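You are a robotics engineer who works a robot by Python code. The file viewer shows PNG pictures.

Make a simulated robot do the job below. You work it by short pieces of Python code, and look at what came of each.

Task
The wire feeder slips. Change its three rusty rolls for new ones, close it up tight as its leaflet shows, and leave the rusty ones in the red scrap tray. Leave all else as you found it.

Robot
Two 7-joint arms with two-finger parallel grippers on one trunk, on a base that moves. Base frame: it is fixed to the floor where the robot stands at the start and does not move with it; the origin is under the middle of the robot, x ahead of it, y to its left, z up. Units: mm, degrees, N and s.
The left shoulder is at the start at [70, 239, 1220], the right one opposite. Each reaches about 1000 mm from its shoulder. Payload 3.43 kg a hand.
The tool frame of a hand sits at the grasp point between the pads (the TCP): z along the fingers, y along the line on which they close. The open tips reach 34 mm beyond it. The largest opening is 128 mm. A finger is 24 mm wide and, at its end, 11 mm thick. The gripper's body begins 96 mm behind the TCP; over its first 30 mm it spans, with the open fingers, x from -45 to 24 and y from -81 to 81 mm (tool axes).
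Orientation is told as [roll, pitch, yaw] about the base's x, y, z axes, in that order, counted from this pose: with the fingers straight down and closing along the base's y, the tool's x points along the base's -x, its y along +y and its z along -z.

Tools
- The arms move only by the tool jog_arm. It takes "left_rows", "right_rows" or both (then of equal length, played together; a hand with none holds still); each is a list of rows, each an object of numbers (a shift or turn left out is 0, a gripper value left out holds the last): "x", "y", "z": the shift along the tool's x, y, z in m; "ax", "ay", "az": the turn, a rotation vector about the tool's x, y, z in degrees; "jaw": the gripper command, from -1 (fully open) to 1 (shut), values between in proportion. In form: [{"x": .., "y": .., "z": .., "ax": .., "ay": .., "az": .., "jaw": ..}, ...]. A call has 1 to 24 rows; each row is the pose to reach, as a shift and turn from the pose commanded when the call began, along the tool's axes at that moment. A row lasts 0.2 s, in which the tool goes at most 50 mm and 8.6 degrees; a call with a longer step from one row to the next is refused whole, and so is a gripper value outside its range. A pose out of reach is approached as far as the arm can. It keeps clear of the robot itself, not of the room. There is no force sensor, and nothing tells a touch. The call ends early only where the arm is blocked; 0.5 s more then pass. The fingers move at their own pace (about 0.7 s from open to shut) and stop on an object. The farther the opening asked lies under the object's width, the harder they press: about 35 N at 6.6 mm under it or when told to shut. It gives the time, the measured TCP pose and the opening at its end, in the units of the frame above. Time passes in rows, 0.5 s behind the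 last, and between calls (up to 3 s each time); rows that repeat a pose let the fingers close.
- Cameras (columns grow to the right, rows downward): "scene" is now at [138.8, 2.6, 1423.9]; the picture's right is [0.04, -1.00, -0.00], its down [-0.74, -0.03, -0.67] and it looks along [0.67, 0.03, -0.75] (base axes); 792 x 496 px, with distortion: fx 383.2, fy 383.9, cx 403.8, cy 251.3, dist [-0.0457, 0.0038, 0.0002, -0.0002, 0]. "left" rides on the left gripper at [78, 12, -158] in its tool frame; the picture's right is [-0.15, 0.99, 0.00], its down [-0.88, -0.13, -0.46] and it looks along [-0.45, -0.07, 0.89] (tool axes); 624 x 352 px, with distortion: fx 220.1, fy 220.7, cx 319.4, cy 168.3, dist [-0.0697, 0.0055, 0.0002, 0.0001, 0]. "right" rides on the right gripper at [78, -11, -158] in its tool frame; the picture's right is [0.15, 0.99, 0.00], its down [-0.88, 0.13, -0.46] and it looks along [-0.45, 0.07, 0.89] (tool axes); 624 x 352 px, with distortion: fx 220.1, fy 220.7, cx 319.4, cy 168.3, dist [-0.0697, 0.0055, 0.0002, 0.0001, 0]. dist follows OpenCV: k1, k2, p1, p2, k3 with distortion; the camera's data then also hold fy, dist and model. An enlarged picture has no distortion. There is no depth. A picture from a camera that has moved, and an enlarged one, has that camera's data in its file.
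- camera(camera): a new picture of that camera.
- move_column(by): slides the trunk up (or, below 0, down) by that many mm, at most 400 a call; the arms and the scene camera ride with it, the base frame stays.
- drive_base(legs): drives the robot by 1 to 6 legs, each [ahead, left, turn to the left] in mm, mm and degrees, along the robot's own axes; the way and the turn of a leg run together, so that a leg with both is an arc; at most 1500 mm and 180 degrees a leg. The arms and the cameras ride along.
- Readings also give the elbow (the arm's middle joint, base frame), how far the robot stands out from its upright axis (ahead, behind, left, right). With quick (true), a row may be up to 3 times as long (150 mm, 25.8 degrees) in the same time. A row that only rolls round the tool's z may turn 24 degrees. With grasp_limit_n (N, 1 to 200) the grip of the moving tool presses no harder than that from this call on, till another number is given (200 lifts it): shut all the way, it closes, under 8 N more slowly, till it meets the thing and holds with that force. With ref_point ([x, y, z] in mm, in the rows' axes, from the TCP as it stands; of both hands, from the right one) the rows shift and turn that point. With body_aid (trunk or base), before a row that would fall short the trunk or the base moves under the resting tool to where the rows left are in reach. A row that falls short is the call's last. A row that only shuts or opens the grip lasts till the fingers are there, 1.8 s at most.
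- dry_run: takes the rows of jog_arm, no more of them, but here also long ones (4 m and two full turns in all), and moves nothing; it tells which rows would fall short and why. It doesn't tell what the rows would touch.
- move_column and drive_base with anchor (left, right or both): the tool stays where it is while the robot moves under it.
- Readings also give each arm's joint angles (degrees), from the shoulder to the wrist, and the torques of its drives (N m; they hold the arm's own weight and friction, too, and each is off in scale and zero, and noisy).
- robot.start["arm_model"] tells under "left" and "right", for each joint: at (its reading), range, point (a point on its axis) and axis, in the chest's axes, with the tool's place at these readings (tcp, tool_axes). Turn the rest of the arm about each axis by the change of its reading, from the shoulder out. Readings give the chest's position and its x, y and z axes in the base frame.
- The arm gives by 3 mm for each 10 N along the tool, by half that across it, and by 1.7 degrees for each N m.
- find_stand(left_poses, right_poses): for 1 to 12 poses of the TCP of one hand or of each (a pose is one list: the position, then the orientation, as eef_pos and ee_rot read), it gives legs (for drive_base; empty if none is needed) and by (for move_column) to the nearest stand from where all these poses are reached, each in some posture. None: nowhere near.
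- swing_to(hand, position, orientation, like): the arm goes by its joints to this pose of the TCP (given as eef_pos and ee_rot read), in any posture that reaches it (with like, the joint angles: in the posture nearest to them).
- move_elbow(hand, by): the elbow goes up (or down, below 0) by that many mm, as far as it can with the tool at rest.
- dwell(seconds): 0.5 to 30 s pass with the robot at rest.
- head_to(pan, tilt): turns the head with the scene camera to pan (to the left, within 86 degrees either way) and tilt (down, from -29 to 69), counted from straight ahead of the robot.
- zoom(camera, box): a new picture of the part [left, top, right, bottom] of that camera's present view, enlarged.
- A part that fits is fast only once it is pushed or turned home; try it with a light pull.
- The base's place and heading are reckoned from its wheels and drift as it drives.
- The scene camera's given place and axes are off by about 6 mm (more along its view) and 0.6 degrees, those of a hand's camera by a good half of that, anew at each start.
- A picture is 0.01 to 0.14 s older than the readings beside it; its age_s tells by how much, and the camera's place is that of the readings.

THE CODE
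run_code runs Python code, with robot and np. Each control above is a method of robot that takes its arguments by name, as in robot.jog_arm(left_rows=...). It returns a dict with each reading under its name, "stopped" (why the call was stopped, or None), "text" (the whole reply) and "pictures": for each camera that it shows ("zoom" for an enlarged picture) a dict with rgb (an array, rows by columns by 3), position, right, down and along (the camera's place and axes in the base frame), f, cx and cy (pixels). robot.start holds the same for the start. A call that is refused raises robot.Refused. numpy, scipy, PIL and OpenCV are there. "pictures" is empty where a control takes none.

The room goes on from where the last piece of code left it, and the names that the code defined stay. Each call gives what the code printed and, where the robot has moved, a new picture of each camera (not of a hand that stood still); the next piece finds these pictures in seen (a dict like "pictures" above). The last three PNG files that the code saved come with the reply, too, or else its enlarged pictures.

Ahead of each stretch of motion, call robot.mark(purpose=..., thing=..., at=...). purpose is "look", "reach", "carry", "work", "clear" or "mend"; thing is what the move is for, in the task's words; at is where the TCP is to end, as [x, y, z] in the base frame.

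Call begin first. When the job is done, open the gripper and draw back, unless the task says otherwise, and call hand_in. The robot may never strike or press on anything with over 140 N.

Request:
begin()

```text
The code runs in /workdir/runs/start0.
time: 0.0
left_eef_pos: [647.4, 192.9, 1153.8]
left_ee_rot: [0.0, 0.0, 0.2]
left_grip_width: 128.1
left_joint angles: [104.8, 33.3, -86.6, 87.8, -78.0, 101.8, -123.8]
left_joint torques: [22.17, -4.29, 7.32, -2.02, 0.12, -0.26, 0.11]
left_elbow: [434.0, 449.2, 1318.5]
right_eef_pos: [458.2, -250.6, 1162.8]
right_ee_rot: [0.0, 0.1, 0.1]
right_grip_width: 128.1
right_joint angles: [96.6, 50.0, -65.6, 124.2, -68.9, 111.3, -100.9]
right_joint torques: [17.74, -1.66, 7.75, -2.3, -0.07, 0.09, -0.13]
right_elbow: [364.9, -548.4, 1272.0]
trunk travel left (down, up): [-700.0, 240.0]
robot x, y, heading: [-0.2, 2.8, 0.0]
stands out: [702.0, 299.0, 522.0, 629.0]
chest position: [6.2, -1.0, 1219.6]
chest axes: [[1.0, 0.0, -0.0042], [0.0, 1.0, 0.0004], [0.0042, -0.0004, 1.0]]
head pan, tilt: [2.2, 47.9]
at 0 s; pictures: scene, right, left
```

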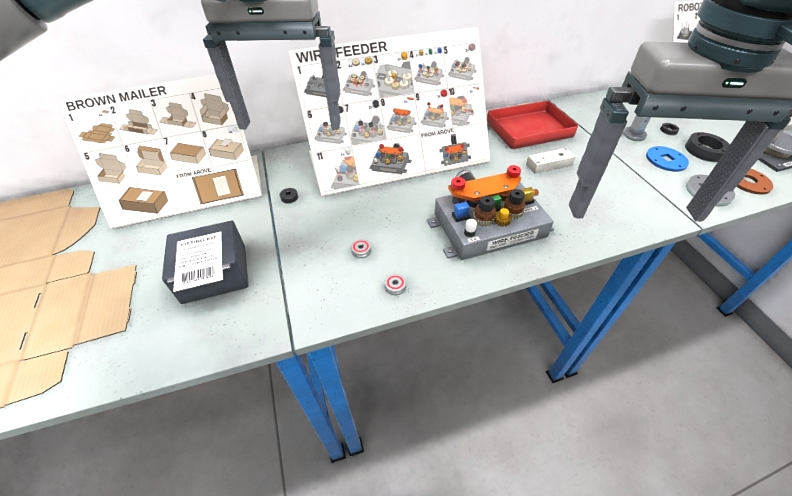

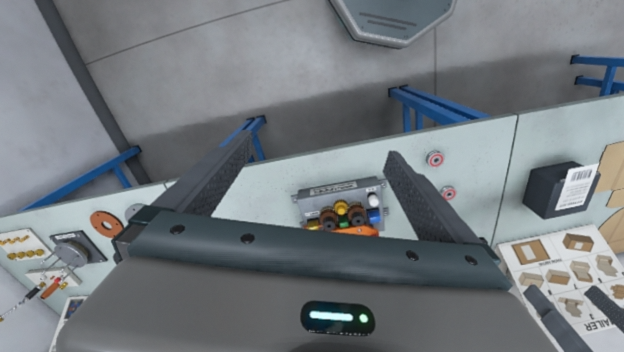

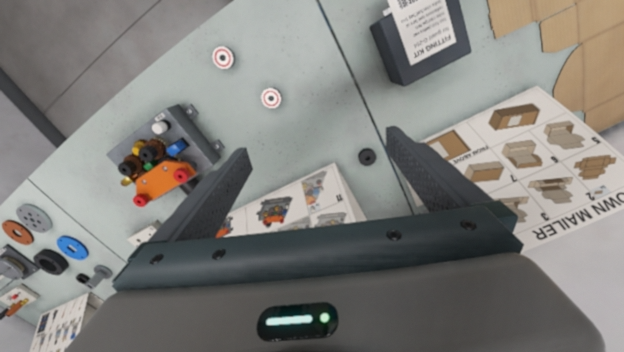

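```python
from PIL import Image
def z(cam, box, name):
    r = robot.zoom(camera=cam, box=box)
    p = r['pictures']['zoom']
    Image.fromarray(p['rgb']).save(name)
    return p
a = z('scene',[285,25,495,200],'leaf.png')
b = z('scene',[420,145,570,265],'feeder.png')
print(a['rgb'].shape, {k:v for k,v in a.items() if k!='rgb'})
print(robot.start.keys())
print(robot.start['arm_model'])
```

```text
(498, 792, 3) {'position': array([ 138.8,    2.6, 1423.9]), 'right': array([ 3.770e-02, -9.993e-01, -5.000e-04]), 'down': array([-0.7447, -0.0277, -0.6668]), 'along': array([ 0.6663,  0.0255, -0.7453]), 'f': 1064.5, 'cx': 435.1, 'cy': 640.4, 'age_s': 0.111}
dict_keys(['stopped', 'text', 'time', 'left_eef_pos', 'left_ee_rot', 'left_grip_width', 'left_joint angles', 'left_joint torques', 'left_elbow', 'right_eef_pos', 'right_ee_rot', 'right_grip_width', 'right_joint angles', 'right_joint torques', 'right_elbow', 'trunk travel left (down, up)', 'robot x, y, heading', 'stands out', 'chest position', 'chest axes', 'head pan, tilt', 'pictures', 'arm_model'])
{'left': {'at': [104.81, 33.31, -86.59, 87.81, -78.01, 101.75, -123.83], 'range': [[-66.0, 170.0], [-23.0, 147.0], [-147.0, 147.0], [2.0, 144.0], [-164.0, 164.0], [-115.0, 115.0], [-172.0, 172.0]], 'point': [[64.9, 163.8, 0.6], [64.9, 239.9, 0.5], [168.6, 310.5, 28.4], [427.4, 448.0, 99.9], [511.7, 379.4, 129.2], [636.3, 193.4, 176.8], [636.7, 193.4, 121.8]], 'axis': [[0.0, -1.0, 0.0004], [-0.2596, 0.0004, 0.9657], [-0.807, -0.5493, -0.2167], [0.2907, -0.0501, -0.9555], [-0.5444, 0.8126, -0.2082], [0.83, 0.5577, 0.006], [-0.0076, 0.0006, 1.0]], 'slides': [False, False, False, False, False, False, False], 'tcp': [638.1, 193.3, -59.1], 'tool_axes': [[-1.0, -0.0011, -0.0076], [-0.0011, 1.0, -0.0006], [0.0076, -0.0006, -1.0]]}, 'right':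 {'at': [96.64, 50.02, -65.6, 124.18, -68.93, 111.31, -100.91], 'range': [[-66.0, 170.0], [-23.0, 147.0], [-147.0, 147.0], [2.0, 144.0], [-164.0, 164.0], [-115.0, 115.0], [-172.0, 172.0]], 'point': [[64.9, -162.8, 0.7], [64.9, -239.0, 0.7], [146.8, -337.5, 10.7], [359.1, -548.1, 50.0], [406.9, -459.6, 100.4], [446.7, -250.2, 183.9], [447.1, -250.2, 128.9]], 'axis': [[0.0, -1.0, 0.0004], [0.1199, -0.0004, -0.9928], [0.6379, -0.7663, 0.0773], [-0.4234, -0.2651, 0.8663], [0.1739, 0.9147, 0.3648], [-0.9819, 0.1894, -0.0069], [0.007, 0.0002, -1.0]], 'slides': [False, False, False, False, False, False, False], 'tcp': [448.3, -250.2, -52.1], 'tool_axes': [[-1.0, 0.0002, -0.007], [0.0002, 1.0, 0.0002], [0.007, 0.0002, -1.0]]}}
at 0 s; pictures: leaf.png, feeder.png
```

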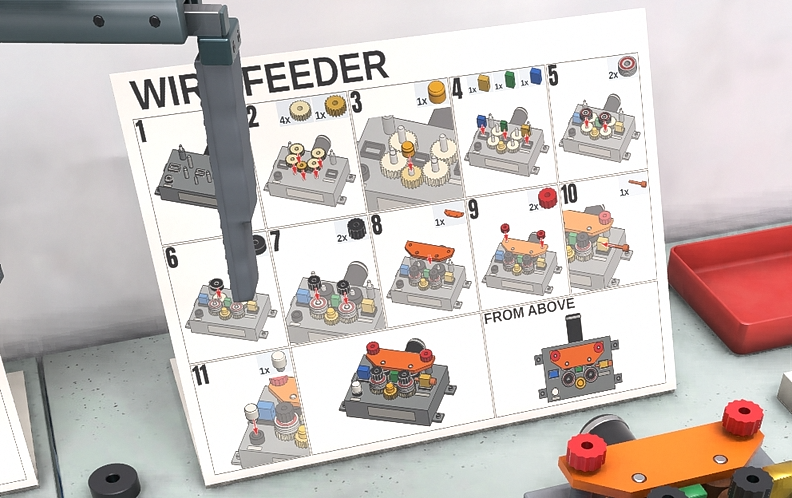

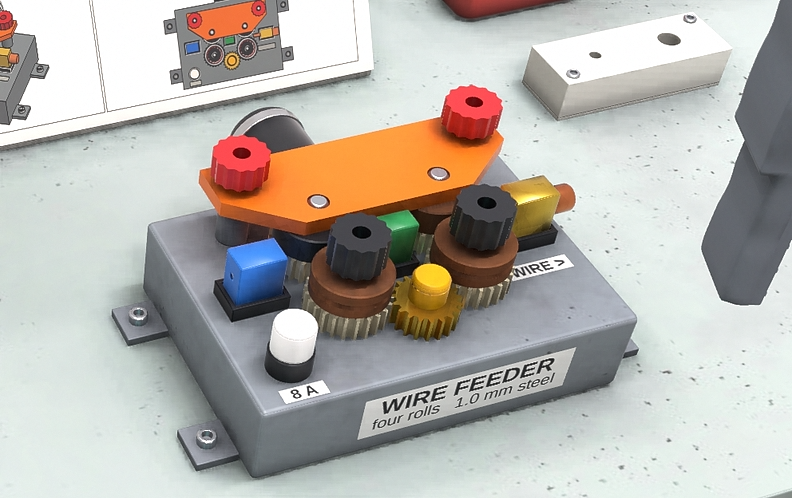

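```python
a = z('scene',[370,40,480,110],'leaf1.png')
b = z('scene',[300,85,400,150],'leaf2.png')
c = z('scene',[380,80,480,145],'leaf3.png')
```

```text
at 0 s; pictures: leaf1.png, leaf2.png, leaf3.png
```

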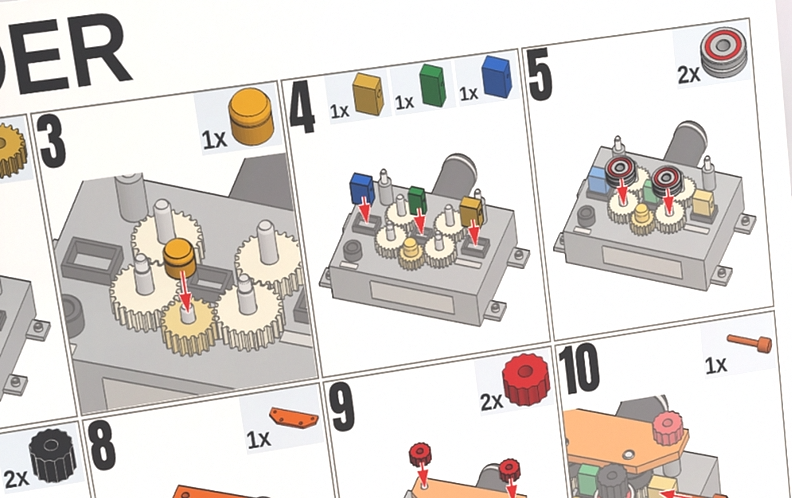

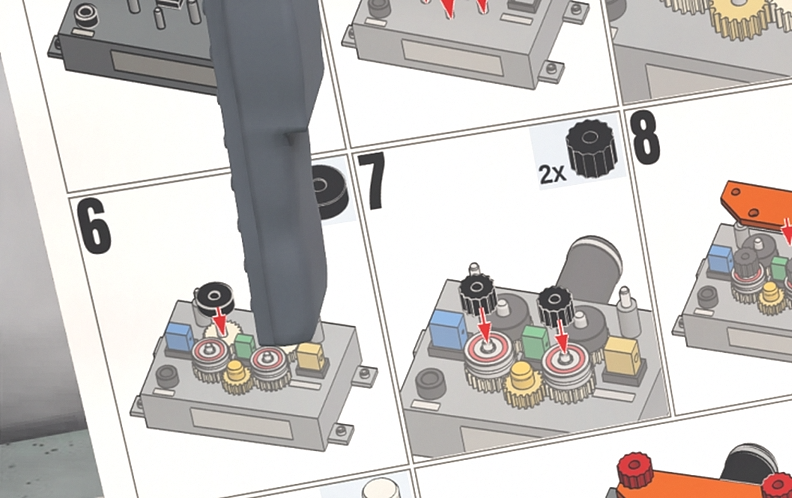

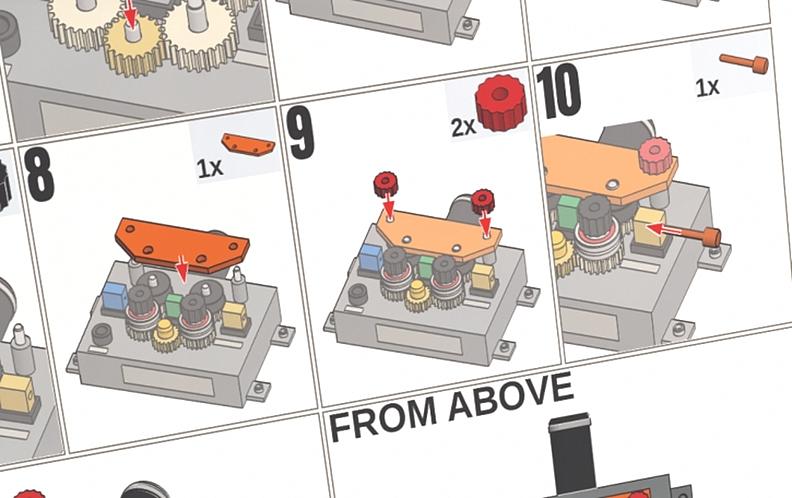

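```python
a = z('scene',[350,120,490,195],'leaf4.png')
b = z('scene',[265,180,420,300],'parts.png')
c = z('scene',[445,160,545,235],'feeder2.png')
```

```text
at 0 s; pictures: leaf4.png, parts.png, feeder2.png
```

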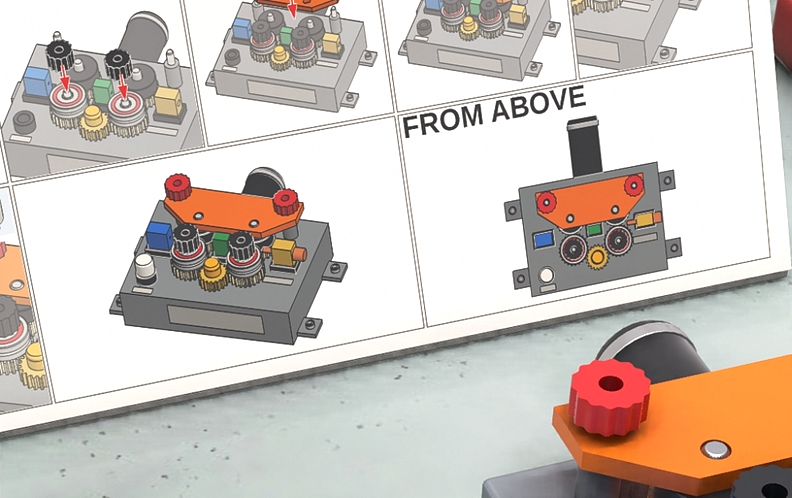

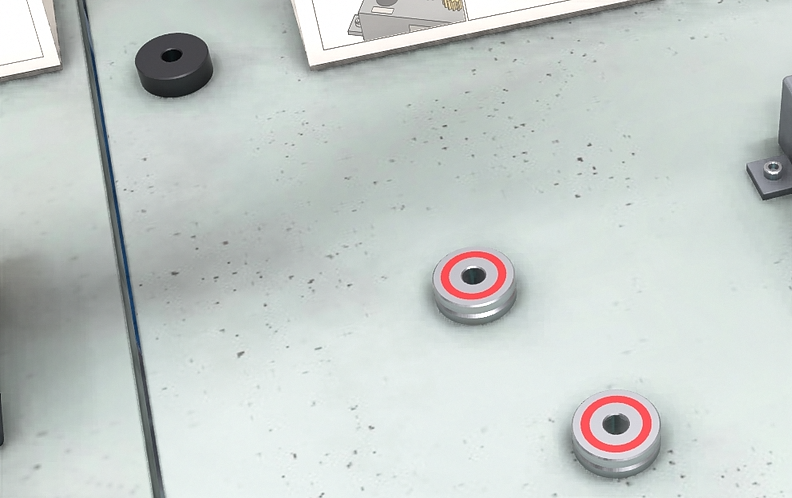

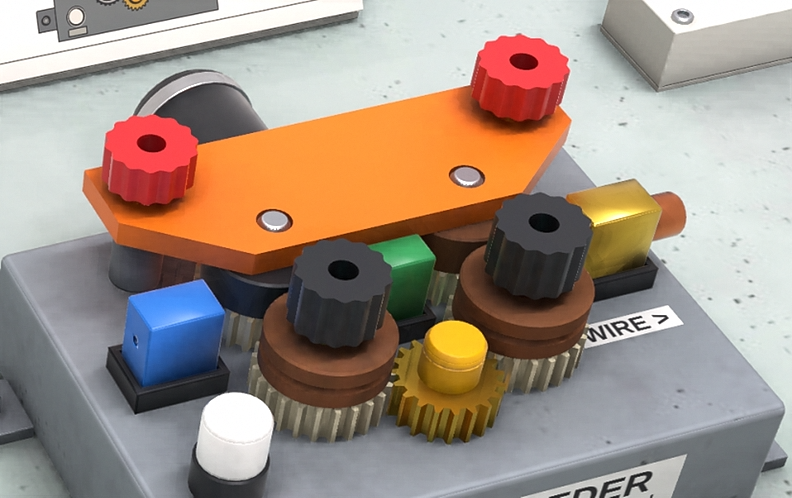

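```python
S0 = z('scene',[420,145,570,265],'s0.png')
L0 = z('left',[95,90,235,215],'l0.png')
R0 = z('right',[285,165,405,245],'r0.png')
for p in (S0,L0,R0): print(p['rgb'].shape,{k:v for k,v in p.items() if k!='rgb'})
print({k:{kk:vv for kk,vv in v.items() if kk!='rgb'} for k,v in robot.start['pictures'].items()})
```

```text
(498, 792, 3) {'position': array([ 138.8,    2.6, 1423.9]), 'right': array([ 3.770e-02, -9.993e-01, -5.000e-04]), 'down': array([-0.7447, -0.0277, -0.6668]), 'along': array([ 0.6663,  0.0255, -0.7453]), 'f': 1574.1, 'cx': 17.0, 'cy': 441.3, 'age_s': 0.111}
(350, 624, 3) {'position': array([ 569.7,  204.7, 1312.3]), 'right': array([0.1454, 0.9894, 0.0013]), 'down': array([ 0.8808, -0.13  ,  0.4552]), 'along': array([ 0.4506, -0.065 , -0.8903]), 'f': 566.1, 'cx': 737.7, 'cy': 220.0, 'age_s': 0.106}
(350, 624, 3) {'position': array([ 381.3, -262. , 1322.2]), 'right': array([-0.1462,  0.9893,  0.0018]), 'down': array([0.882 , 0.1295, 0.453 ]), 'along': array([ 0.448 ,  0.0678, -0.8915]), 'f': 947.8, 'cx': 198.7, 'cy': 14.3, 'age_s': 0.097}
{'scene': {'position': array([ 138.8,    2.6, 1423.9]), 'right': array([ 3.770e-02, -9.993e-01, -5.000e-04]), 'down': array([-0.7447, -0.0277, -0.6668]), 'along': array([ 0.6663,  0.0255, -0.7453]), 'f': 383.2, 'cx': 403.8, 'cy': 251.3, 'fy': 383.9, 'dist': array([-0.0457,  0.0038,  0.0002, -0.0002,  0.    ]), 'model': 'radial', 'age_s': 0.111}, 'right': {'position': array([ 381.3, -262. , 1322.2]), 'right': array([-0.1462,  0.9893,  0.0018]), 'down': array([0.882 , 0.1295, 0.453 ]), 'along': array([ 0.448 ,  0.0678, -0.8915]), 'f': 220.1, 'cx': 319.4, 'cy': 168.3, 'fy': 220.7, 'dist': array([-0.0697,  0.0055,  0.0002,  0.0001,  0.    ]), 'model': 'radial', 'age_s': 0.097}, 'left': {'position': array([ 569.7,  204.7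, 1312.3]), 'right': array([0.1454, 0.9894, 0.0013]), 'down': array([ 0.8808, -0.13  ,  0.4552]), 'along': array([ 0.4506, -0.065 , -0.8903]), 'f': 220.1, 'cx': 319.4, 'cy': 168.3, 'fy': 220.7, 'dist': array([-0.0697,  0.0055,  0.0002,  0.0001,  0.    ]), 'model': 'radial', 'age_s': 0.106}}
at 0 s; pictures: s0.png, l0.png, r0.png
```

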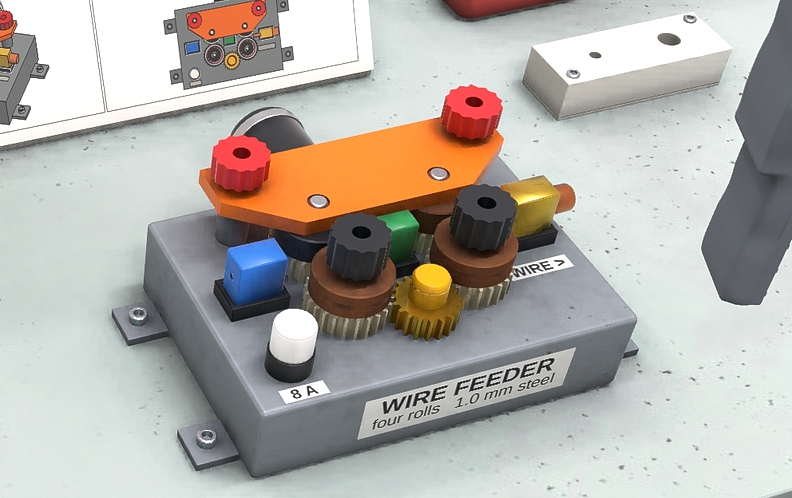

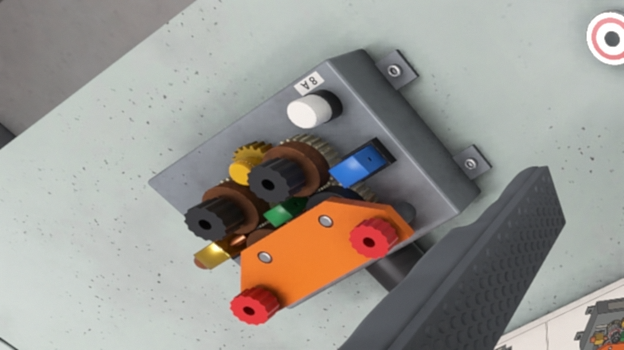

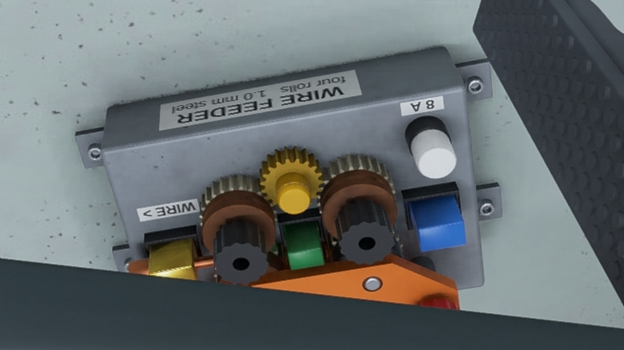

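```python
import cv2
from scipy.spatial.transform import Rotation as Rot
np.set_printoptions(precision=1,suppress=True)
def ray(p,u,v):
    if 'dist' in p:
        K=np.array([[p['f'],0,p['cx']],[0,p['fy'],p['cy']],[0,0,1]])
        x,y=cv2.undistortPoints(np.array([[[u,v]]],float),K,np.array(p['dist']))[0,0]
    else:
        x=(u-p['cx'])/p['f'];y=(v-p['cy'])/p['f']
    d=p['along']+x*p['right']+y*p['down']
    return np.array(p['position'],float),d/np.linalg.norm(d)
def proj(p,X):
    d=np.array(X,float)-p['position']
    x=d@p['right']/(d@p['along']);y=d@p['down']/(d@p['along'])
    if 'dist' in p:
        k=p['dist'];r2=x*x+y*y;s=1+k[0]*r2+k[1]*r2*r2
        x,y=x*s+2*k[2]*x*y+k[3]*(r2+2*x*x),y*s+k[2]*(r2+2*y*y)+2*k[3]*x*y
        return np.array([p['cx']+p['f']*x,p['cy']+p['fy']*y])
    return np.array([p['cx']+p['f']*x,p['cy']+p['f']*y])
def tri(obs):
    A=np.zeros((3,3));b=np.zeros(3);rs=[]
    for p,u,v in obs:
        o,d=ray(p,u,v);M=np.eye(3)-np.outer(d,d);A+=M;b+=M@o;rs.append((o,M))
    X=np.linalg.solve(A,b)
    return X,np.array([np.linalg.norm(M@(X-o)) for o,M in rs])
def onz(p,u,v,zz):
    o,d=ray(p,u,v);return o+d*(zz-o[2])/d[2]
pts={
'blackL':[(S0,360,232),(L0,267,184),(R0,367,243)],
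'blackR':[(S0,486,202),(L0,203,223),(R0,240,264)],
'redL':[(S0,241,153),(L0,370,242)],
'redR':[(S0,474,102),(L0,249,310)],
'pinL':[(S0,318,201),(L0,325,221),(R0,372,284)],
'pinR':[(S0,438,173),(L0,264,257)],
'footFL':[(S0,206,436),(L0,394,70),(R0,476,86)],
'footBL':[(S0,138,314),(L0,471,163),(R0,487,208)],
'white':[(S0,294,326),(L0,301,113),(R0,437,162)],
'yellow':[(S0,432,277),(R0,294,198)],
}
for k,o in pts.items(): print(k,*tri(o))
P0=robot.start['pictures']
print('roll1',tri([(P0['scene'],360.5,246),(P0['left'],271,97),(P0['right'],449,193)]))
print('roll2',tri([(P0['scene'],395.5,282),(P0['left'],222.5,57),(P0['right'],435.5,159)]))
print('roll3',tri([(P0['scene'],288.5,193),(P0['left'],367,157)]))
```

```text
blackL [ 676.4 -131.7  961.8] [5.  2.5 3.7]
blackR [ 697.6 -190.8  962.8] [5.5 2.9 3.9]
redL [724.3 -77.1 970. ] [2.2 2.2]
redR [ 765.5 -190.   971.2] [2.4 2.4]
pinL [ 713.8 -118.3  948.2] [5.  2.4 3.6]
pinR [ 731.4 -171.4  955.5] [2.2 2.2]
footFL [627.7 -68.1 878.1] [4.6 3.  3.4]
footBL [709.  -37.8 877. ] [5.  3.  3.5]
white [ 637.6 -102.   941.1] [4.4 2.7 3.4]
yellow [ 675.5 -167.5  937.6] [4.4 4.4]
roll1 (array([627. , 102.3, 880.8]), array([6.2, 3.4, 5. ]))
roll2 (array([544.1,  31.5, 881. ]), array([5.5, 3.6, 4.5]))
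roll3 (array([769. , 275.4, 896.1]), array([0.6, 0.6]))
at 0 s; pictures: none, as the robot has not moved
```

```python
sc=P0['scene']
for n,(u,v,zz) in dict(edge1=(296,351,868),edge2=(698,231,868),edge0=(0,433,868),back1=(263,147,868),back2=(598,91,868),
   trayFL=(506,140,895),trayFR=(578,125,895),trayBR=(549,100,895),trayBL=(486,111,895),leafL=(322,195,868),leafR=(490,168,868),
   blockA=(536,165,890),blockB=(575,157,890),leg1=(337,460,0),leg2=(354,454,0),leg3=(555,380,0),leg4=(570,376,0)).items():
    print(n,onz(sc,u,v,zz))
T0=z('scene',[470,85,610,185],'tray.png')
R1=z('right',[300,0,480,100],'base.png')
```

```text
edge1 [417.5 184.7 868. ]
edge2 [ 716.1 -594.6  868. ]
edge0 [267.2 584.7 868. ]
back1 [985.8 401.8 868. ]
back2 [1347.6 -575.3  868. ]
trayFL [ 997.4 -223.   895. ]
trayFR [1082.  -428.7  895. ]
trayBR [1219.4 -381.2  895. ]
trayBL [1143.4 -188.5  895. ]
leafL [798.4 211.8 868. ]
leafR [ 914.4 -177.4  868. ]
blockA [ 900.7 -281.1  890. ]
blockB [ 938.8 -383.9  890. ]
leg1 [457.1 241.7   0. ]
leg2 [478.5 186.4   0. ]
leg3 [ 766.9 -558.8    0. ]
leg4 [ 784.7 -621.6    0. ]
at 0 s; pictures: tray.png, base.png
```

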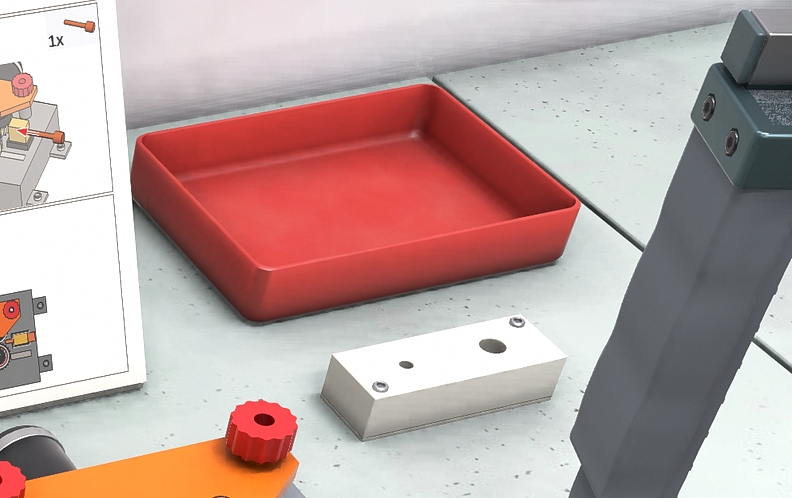

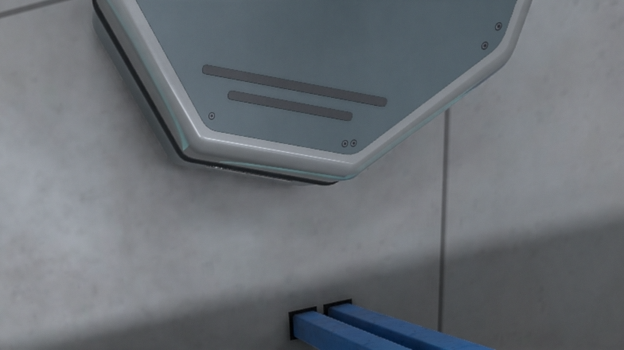

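```python
H=np.radians(20.3)
nA=np.array([np.cos(H),np.sin(H),0]); nL=np.array([-np.sin(H),np.cos(H),0])
def W(a,l,zz=0): return a*nA+l*nL+np.array([0,0,zz])
def B(X): return np.array([X@nA,X@nL,X[2]])
for zz in (1100,1130,1160,1190):
    A_=onz(sc,289,53,zz);B_=onz(sc,479,26,zz);print(zz,B(A_),B(B_),np.linalg.norm(A_-B_))
tg=W(125,-372)[:2]-np.array([-0.2,2.8])
V=np.array([[np.sin(H),-(1-np.cos(H))],[1-np.cos(H),np.sin(H)]])/H
leg=np.linalg.solve(V,tg);print(tg,leg)
robot.mark(purpose='reach',thing='the wire feeder',at=[float(x) for x in W(583,-622,1163)])
r=robot.drive_base(legs=[[float(leg[0]),float(leg[1]),20.3]],anchor='left')
print(r['text'])
```

```text
1100 [1033.6  -78.5 1100. ] [1059.8 -546.3 1100. ] 468.528275580813
1130 [ 950.   -75.4 1130. ] [ 973.8 -499.9 1130. ] 425.13263412535036
1160 [ 866.5  -72.4 1160. ] [ 887.8 -453.5 1160. ] 381.73699266988746
1190 [ 782.9  -69.4 1190. ] [ 801.8 -407.2 1190. ] 338.3413512144247
[ 246.5 -308.3] [ 189.3 -348.8]
time: 8.6
left_eef_pos: [653.9, 190.5, 1156.1]
left_ee_rot: [-0.3, 0.1, -0.2]
left_grip_width: 128.1
left_joint angles: [104.6, 55.3, -82.7, 106.7, -75.9, 105.7, -146.4]
left_joint torques: [17.55, -5.72, 6.35, -0.76, 0.36, -0.2, 0.11]
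left_elbow: [362.7, 339.6, 1291.6]
right_eef_pos: [769.1, -387.8, 1163.2]
right_ee_rot: [0.0, 0.2, 20.1]
right_grip_width: 128.1
right_joint angles: [96.5, 50.0, -65.7, 124.2, -69.1, 111.2, -101.0]
right_joint torques: [17.54, -1.53, 8.02, -2.08, 0.07, 0.14, -0.11]
right_elbow: [783.1, -698.9, 1269.8]
trunk travel left (down, up): [-701.0, 239.0]
robot x, y, heading: [248.6, -310.8, 20.1]
stands out: [606.0, 299.0, 650.0, 628.0]
chest position: [256.7, -307.6, 1220.9]
chest axes: [[0.9388, 0.3444, -0.0042], [-0.3444, 0.9388, 0.0001], [0.004, 0.0013, 1.0]]
head pan, tilt: [2.2, 47.9]
at 9 s; pictures: scene, right, left
```

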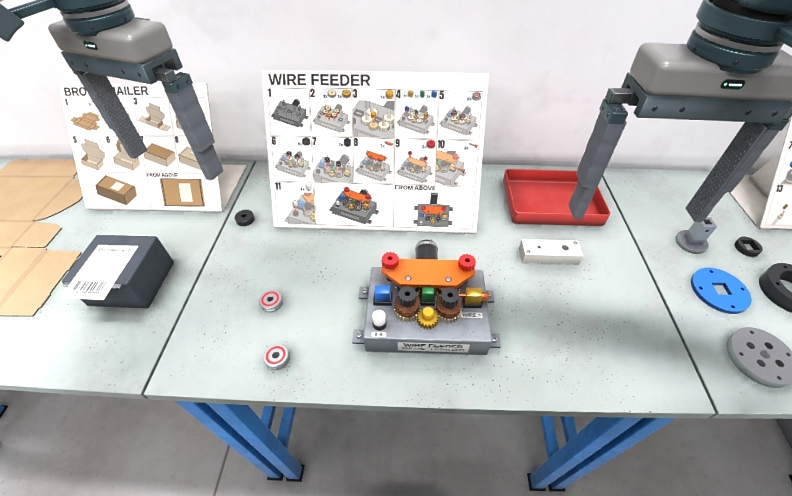

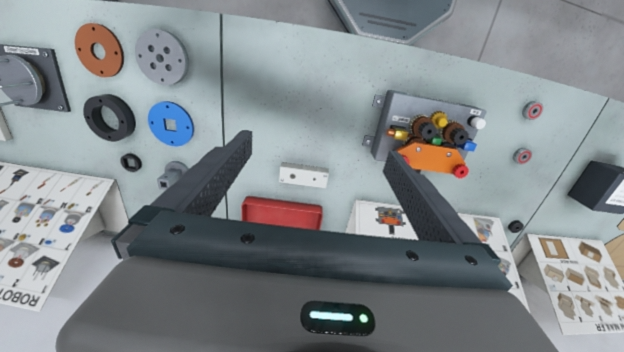

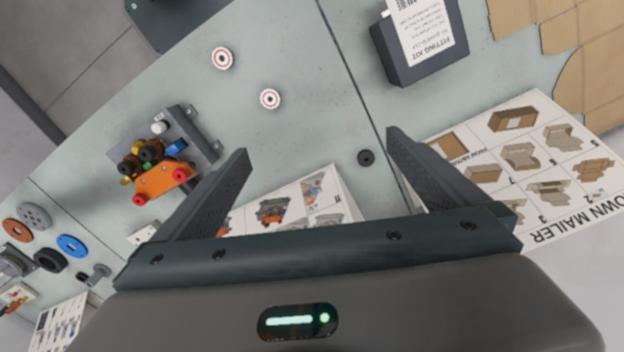

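```python
S1=z('scene',[362,245,494,328],'s1.png')
R1=z('right',[380,100,490,185],'r1.png')
L1=z('left',[105,110,215,210],'l1.png')
P1=dict(seen)
```

```text
at 9 s; pictures: s1.png, r1.png, l1.png
```

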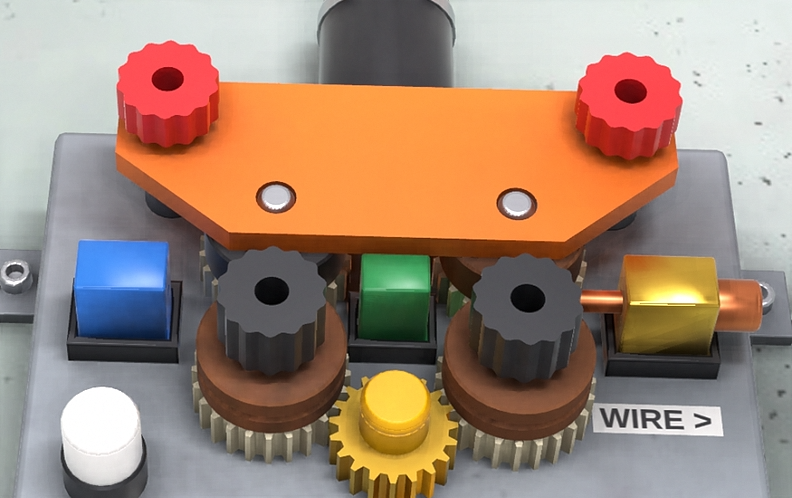

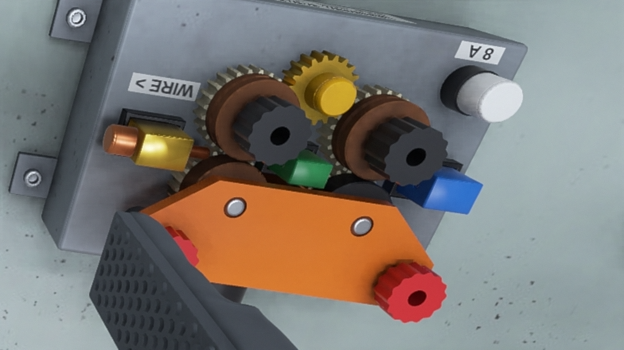

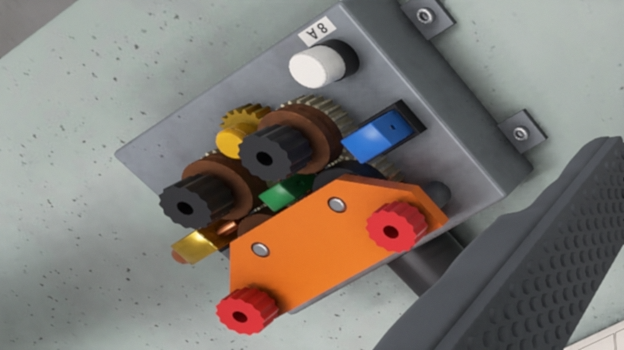

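```python
from scipy.optimize import least_squares
OBS=[]   # (pic, camname, group, point, u, v)
def add(p,cam,grp,d):
    for k,(u,v) in d.items(): OBS.append((p,cam,grp,k,u,v))
add(S1,'scene','s1',dict(blackL=(271.5,290.5),blackR=(527.5,298),redL=(167.5,79),redR=(630,91),pinL=(276,196),pinR=(517,202),footBL=(15,270),white=(102,418),yellow=(396,397),
    blueFL=(74,284),blueFR=(166,285),blueBL=(80,240),blueBR=(169,242),goldFR=(719,303),goldBR=(715,257),greenFL=(359,288),greenFR=(430,290)))
add(R1,'right','r1',dict(blackL=(416,157),blackR=(280,136),redL=(417,298),pinL=(362,226),pinR=(235,207),footFR=(77,17),footBR=(33,178),white=(502,102),yellow=(338,97),
    blueFL=(482,184),blueBL=(468,214),blueFR=(437,177)))
add(L1,'left','l1',dict(blackL=(264,159),blackR=(185,208),redL=(391,232),redR=(240,316),pinL=(337,205),pinR=(260,249),footFL=(425,15),footBL=(521,133),white=(307,68)))
CAMS=['scene','left','right']
PRI={'scene':(6,0.6),'left':(3.3,0.33),'right':(3.3,0.33)}
def corr(p,c,e=None):
    Rm=np.stack([p['right'],p['down'],p['along']],1)
    U,_,Vt=np.linalg.svd(Rm);Rm=U@Vt
    q=dict(p); t=c[:3]+(e[:3] if e is not None else 0); w=c[3:6]+(e[3:6] if e is not None else 0)
    q['position']=p['position']+Rm@t
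    R2=Rm@Rot.from_rotvec(np.radians(w)).as_matrix()
    q['right'],q['down'],q['along']=R2[:,0],R2[:,1],R2[:,2]
    return q
CAL={c:np.zeros(6) for c in CAMS}; PT={}
def BA(extra=None,verbose=True,sp=0.3,sr=0.06):
    from collections import Counter
    cnt=Counter(k for k,g in set((o[3],o[2]) for o in OBS))
    names=sorted(k for k in cnt if cnt[k]>=2)
    ob=[o for o in OBS if o[3] in names]
    grps=sorted(set(o[2] for o in ob))
    X0=[tri([(corr(o[0],CAL[o[1]]),o[4],o[5]) for o in ob if o[3]==k])[0] for k in names]
    x0=np.concatenate([np.concatenate([CAL[c] for c in CAMS]),np.zeros(6*len(grps)),np.concatenate(X0)])
    ng=len(grps)
    def un(x):
        return {c:x[6*i:6*i+6] for i,c in enumerate(CAMS)},{g:x[18+6*i:24+6*i] for i,g in enumerate(grps)},{k:x[18+6*ng+3*i:21+6*ng+3*i] for i,k in enumerate(names)}
    def res(x):
        C,E,X=un(x);r=[];cache={}
        for p,cam,g,k,u,v in ob:
            key=(id(p),g)
            if key not in cache: cache[key]=corr(p,C[cam],E[g])
            r+=list((proj(cache[key],X[k])-[u,v])/1.0)
        for c in CAMS: r+=list(C[c][:3]/PRI[c][0])+list(C[c][3:]/PRI[c][1])
        for g in grps: r+=list(E[g][:3]/sp)+list(E[g][3:]/sr)
        if extra: r+=list(extra(X))
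        return np.array(r)
    s=least_squares(res,x0,loss='soft_l1',f_scale=2.0)
    C,E,X=un(s.x)
    cov=np.linalg.inv(s.jac.T@s.jac);sd=np.sqrt(np.diag(cov));Cs,Es,Xs=un(sd)
    CAL.update({c:C[c].copy() for c in CAMS});PT.update({k:X[k].copy() for k in names})
    global EG; EG=E
    if verbose:
        with np.printoptions(precision=2,suppress=True):
            for c in CAMS: print(c,C[c],'+-',Cs[c])
            for k in names: print(k,B(X[k]),'+-',Xs[k])
            rr=res(s.x)[:2*len(ob)].reshape(-1,2)
            print('rms',np.sqrt((rr**2).mean()),[(o[2],o[3],np.round(e,1).tolist()) for o,e in zip(ob,rr) if np.abs(e).max()>2])
def level(X):
    r=[]
    for a,b in (('blackL','blackR'),('redL','redR'),('pinL','pinR'),('footFL','footBL'),('footFR','footBR'),('footFL','footFR')):
        if a in X and b in X: r.append((X[a][2]-X[b][2])/0.3)
    return r
BA(level)
```

```text
scene [-1.89 -0.46 -4.59 -0.52 -0.07  0.32] +- [4.02 4.02 3.51 0.37 0.37 0.25]
left [ 0.19  1.58  3.47 -0.18  0.11 -0.13] +- [3.2  2.8  3.08 0.29 0.27 0.25]
right [ 0.89 -1.01 -1.66 -0.06  0.22 -0.09] +- [3.16 2.74 2.81 0.29 0.3  0.25]
blackL [ 594.01 -365.96  958.03] +- [2.9  2.63 4.38]
blackR [ 593.53 -429.56  958.  ] +- [2.96 2.69 4.38]
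blueBL [ 621.65 -314.63  939.6 ] +- [3.03 2.71 4.67]
blueFL [ 607.3  -314.33  939.42] +- [3.   2.68 4.65]
blueFR [ 606.62 -338.36  940.92] +- [2.99 2.67 4.6 ]
footBL [ 657.55 -288.51  874.5 ] +- [3.24 2.83 5.35]
pinL [ 633.58 -366.16  944.9 ] +- [3.03 2.67 4.55]
pinR [ 633.1  -429.84  944.93] +- [3.1  2.72 4.55]
redL [ 659.54 -336.46  961.35] +- [3.05 2.67 4.46]
redR [ 658.57 -459.62  961.34] +- [3.25 2.79 4.47]
white [ 568.13 -324.2   938.07] +- [2.89 2.63 4.52]
yellow [ 577.42 -397.69  936.38] +- [2.93 2.68 4.53]
rms 0.4853096738423675 []
at 9 s; pictures: none, as the robot has not moved
```

```python
FR1=z('right',[190,115,294,174],'fr1.png')
FR2=z('right',[350,135,454,194],'fr2.png')
FL1=z('left',[190,135,294,194],'fl1.png')
R0m=np.diag([-1.,1,-1])
def Rof(rpy): return Rot.from_euler('xyz',rpy,degrees=True).as_matrix()@R0m
def pose(r,h): return np.array(r[h+'_eef_pos'],float),Rof(r[h+'_ee_rot'])
last=r
for h,ps in (('right',(FR1,FR2)),('left',(FL1,))):
    p,Rm=pose(last,h)
    for P in ps:
        print(h,[(x,y,proj(P,p+Rm@np.array([x,y,34.])).round(1).tolist()) for x in (-12,12) for y in (-75,-64,64,75)])
```

```text
right [(-12, -75, [291.8, 207.8]), (-12, -64, [360.1, 216.9]), (-12, 64, [1118.8, 317.8]), (-12, 75, [1181.1, 326.1]), (12, -75, [288.2, 65.2]), (12, -64, [360.2, 75.3]), (12, 64, [1158.8, 187.6]), (12, 75, [1224.3, 196.8])]
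right [(-12, -75, [-655.8, 89.0]), (-12, -64, [-587.5, 98.1]), (-12, 64, [171.2, 199.0]), (-12, 75, [233.5, 207.3]), (12, -75, [-659.4, -53.6]), (12, -64, [-587.4, -43.5]), (12, 64, [211.2, 68.8]), (12, 75, [276.7, 78.0])]
left [(-12, -75, [332.8, 220.4]), (-12, -64, [396.0, 211.9]), (-12, 64, [1164.2, 108.8]), (-12, 75, [1233.2, 99.5]), (12, -75, [287.7, 89.7]), (12, -64, [354.1, 80.3]), (12, 64, [1162.9, -34.2]), (12, 75, [1235.7, -44.5])]
at 9 s; pictures: fr1.png, fr2.png, fl1.png
```

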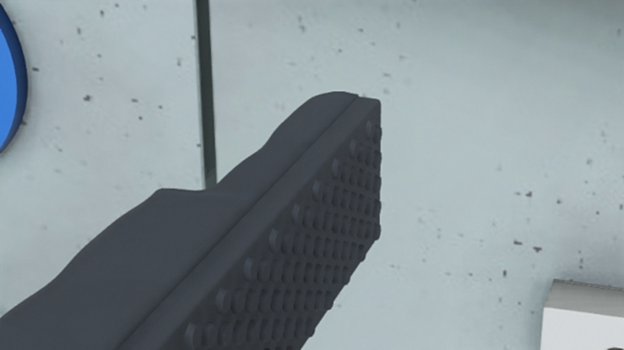

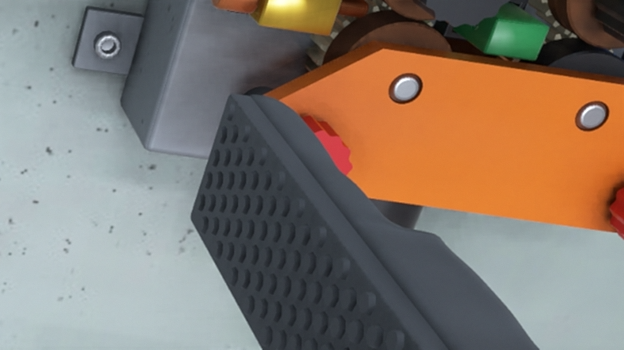

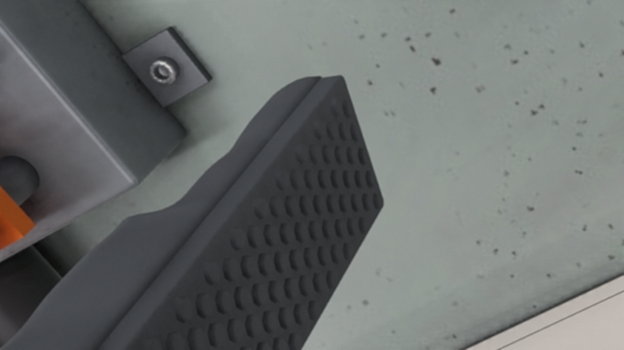

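```python
FL2=z('left',[350,115,454,174],'fl2.png')
CMD={h:pose(last,h) for h in ('left','right')}
JAW={'left':-1.0,'right':-1.0}
HD=20.3
def Ryaw(y): return Rof([0,0,HD+y])     # y: yaw from the bench's normal
def jaw_of(w): return float(np.clip(1-2*w/128.1,-1,1))
def mkrows(h,poses,jaws=None):
    p0,R0_=CMD[h];rows=[]
    for i,(p,Rm) in enumerate(poses):
        d=R0_.T@(p-p0)/1000; w=np.degrees(Rot.from_matrix(R0_.T@Rm).as_rotvec())
        row=dict(x=float(d[0]),y=float(d[1]),z=float(d[2]),ax=float(w[0]),ay=float(w[1]),az=float(w[2]))
        if jaws is not None and jaws[i] is not None: row['jaw']=float(jaws[i])
        rows.append(row)
    return rows
def show(r,h):
    p,Rm=pose(r,h)
    with np.printoptions(precision=2,suppress=True):
        print('t',r['time'],h,B(p),'rot',np.array(r[h+'_ee_rot'])-[0,0,HD],'w',r[h+'_grip_width'],'j',r[h+'_joint angles'],'tq',r[h+'_joint torques'],'err',B(p-CMD[h][0]),'stopped',r['stopped'])
YAW={'left':-0.2-HD,'right':20.1-HD}
def path(h,wps,vmax=45,wmax=8.2,n=None):
    # wps: list of (pos, yaw); a flowing path with eased ends
    P=[np.r_[CMD[h][0],YAW[h]]]+[np.r_[p,y] for p,y in wps];P=np.array(P)
    seg=np.maximum(np.linalg.norm(np.diff(P[:,:3],axis=0),axis=1)/vmax,np.abs(np.diff(P[:,3]))/wmax)+1e-9
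    s=np.r_[0,np.cumsum(seg)];T=s[-1]
    if n is None: n=int(np.ceil(T))+(1 if T>1.5 else 0)
    n=max(n,1)
    wgt=np.ones(n)
    if n>=3: wgt[0]=wgt[-1]=0.5
    t=np.cumsum(wgt)/wgt.sum()*T
    return [np.array([np.interp(tt,s,P[:,k]) for k in range(4)]) for tt in t]
def play(h,Q,jaws=None,quiet=False,**kw):
    global last
    i=0
    while i<len(Q):
        ch=Q[i:i+24]
        poses=[(q[:3],Ryaw(q[3])) for q in ch]
        rows=mkrows(h,poses,None if jaws is None else jaws[i:i+24])
        r=robot.jog_arm(**{h+'_rows':rows},**kw);last=r
        if r['stopped']:
            print('STOPPED',r['text']);CMD[h]=pose(r,h);return r
        CMD[h]=poses[-1];YAW[h]=ch[-1][3];i+=24
    if not quiet: show(r,h)
    return r
def dry(h,wps):
    r=robot.dry_run(**{h+'_rows':mkrows(h,[(p,Ryaw(y)) for p,y in wps])});print(r['text'])
X=PT['redR']
dry('right',[(X+[0,0,150],-80),(X+[0,0,100],-160),(X+[0,0,70],-240),(X+[0,0,22],-240),(X+[0,0,22],-160),(X+[0,0,22],-80),(X+[0,0,22],0),(X+[0,0,22],60)])
```

```text
right hand would fall short: row 3, 4, 5 (row 3: joint 7 at its end (1 is at the shoulder); short by 5.0 mm and 43.0 degrees; another posture of the arm reaches the last pose; with body_aid the robot looks for a place from which the rows are in reach)
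at 9 s; pictures: scene, fl2.png
```

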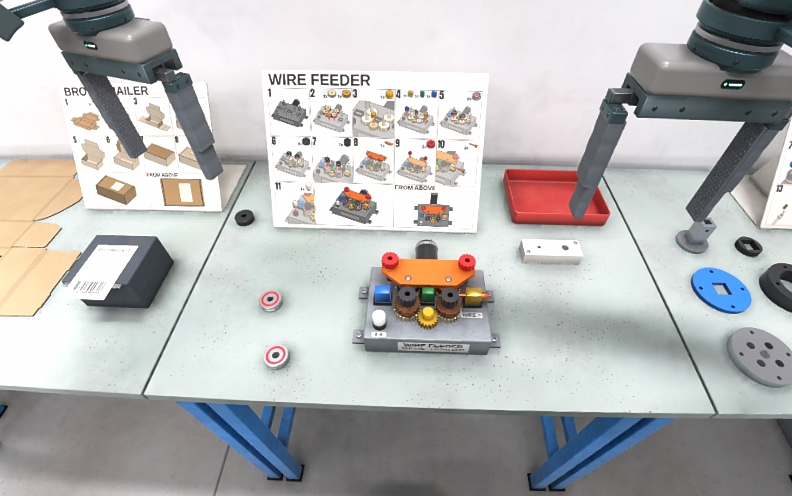

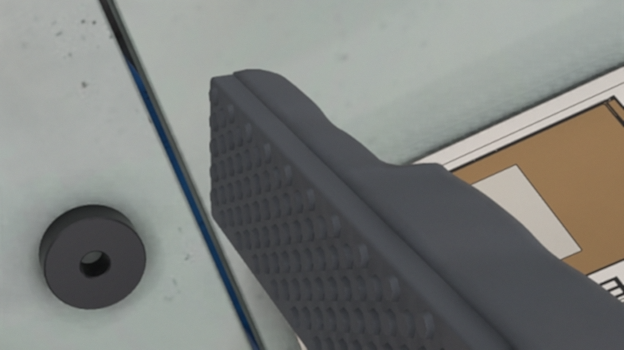

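```python
def box_at(cam,X,half=52):
    p=corr(robot.camera(camera=cam)['pictures'][cam],CAL[cam])
    u,v=proj(p,X);Wd,Hh=(792,496) if cam=='scene' else (624,352)
    hh=half*Hh/Wd
    u=np.clip(u,half,Wd-half);v=np.clip(v,hh,Hh-hh)
    return [float(u-half),float(v-hh),float(u+half),float(v+hh)]
def zat(cam,X,name,half=52):
    return z(cam,[int(round(b)) for b in box_at(cam,X,half)],name)
def pred(p,cam,names=None):
    q=corr(p,CAL[cam]);Hh,Wd=p['rgb'].shape[:2];o={}
    for k in (names or PT):
        uv=proj(q,PT[k])
        if 0<uv[0]<Wd and 0<uv[1]<Hh:o[k]=uv.round(1).tolist()
    return o
X=PT['redR']
robot.mark(purpose='reach',thing='right red nut of the wire feeder',at=[float(v) for v in X+[0,0,22]])
Q=path('right',[(X+[0,0,125],-90)])
play('right',Q,[jaw_of(w) for w in np.linspace(128,50,len(Q))])
R2=zat('right',W(625,-400,950),'r2.png',80)
print(pred(R2,'right'))
```

```text
t 12.2 right [ 657.05 -457.89 1088.7 ] rot [ -0.1   0.3 -89.9] w 50.2 j [102.8, 27.9, -89.7, 111.1, -77.3, 91.5, -6.8] tq [22.92, -0.31, 10.01, -1.34, 0.01, 0.22, -0.09] err [-1.52  1.72  2.36] stopped None
{'blackL': [225.9, 48.6], 'blackR': [213.4, 260.4], 'pinL': [354.0, 73.7], 'pinR': [329.6, 272.7], 'yellow': [183.8, 149.6]}
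at 12 s; pictures: scene, right, r2.png
```

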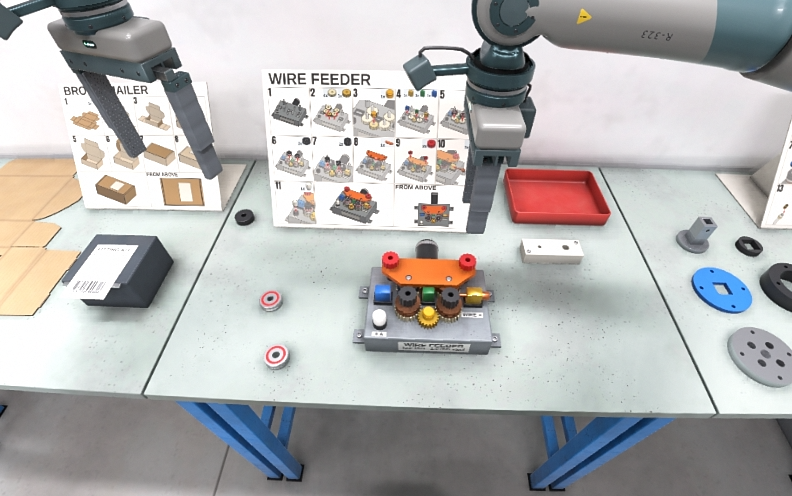

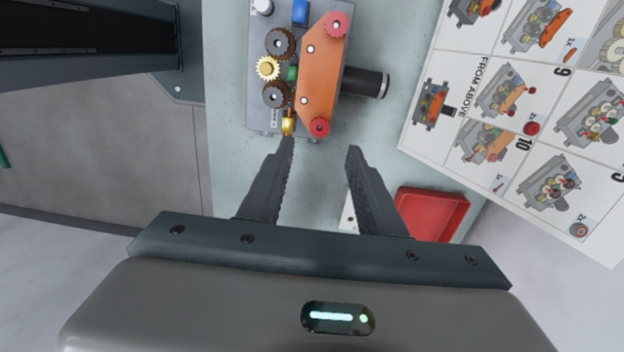

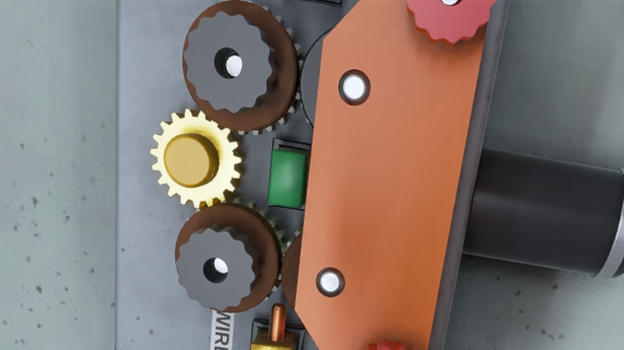

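```python
R2b=z('right',[265,105,369,164],'r2b.png')
R2c=z('right',[245,0,349,59],'r2c.png')
S2=z('scene',[420,190,552,273],'s2.png')
last2=last
print(pred(R2b,'right'),pred(R2c,'right'))
p,Rm=pose(last,'right')
print([(x,y,proj(R2b,p+Rm@np.array([x,y,34.])).round(1).tolist()) for x in (-12,12) for y in (-25,25)])
```

```text
{'redR': [325.8, 124.9]} {'blackL': [203.3, 238.8], 'blueFR': [283.7, 108.4], 'pinL': [389.9, 275.3], 'redL': [533.4, 126.7]}
[(-12, -25, [166.0, 316.7]), (-12, 25, [468.4, 356.7]), (12, -25, [179.9, 176.4]), (12, 25, [498.3, 220.9])]
at 12 s; pictures: r2b.png, r2c.png, s2.png
```

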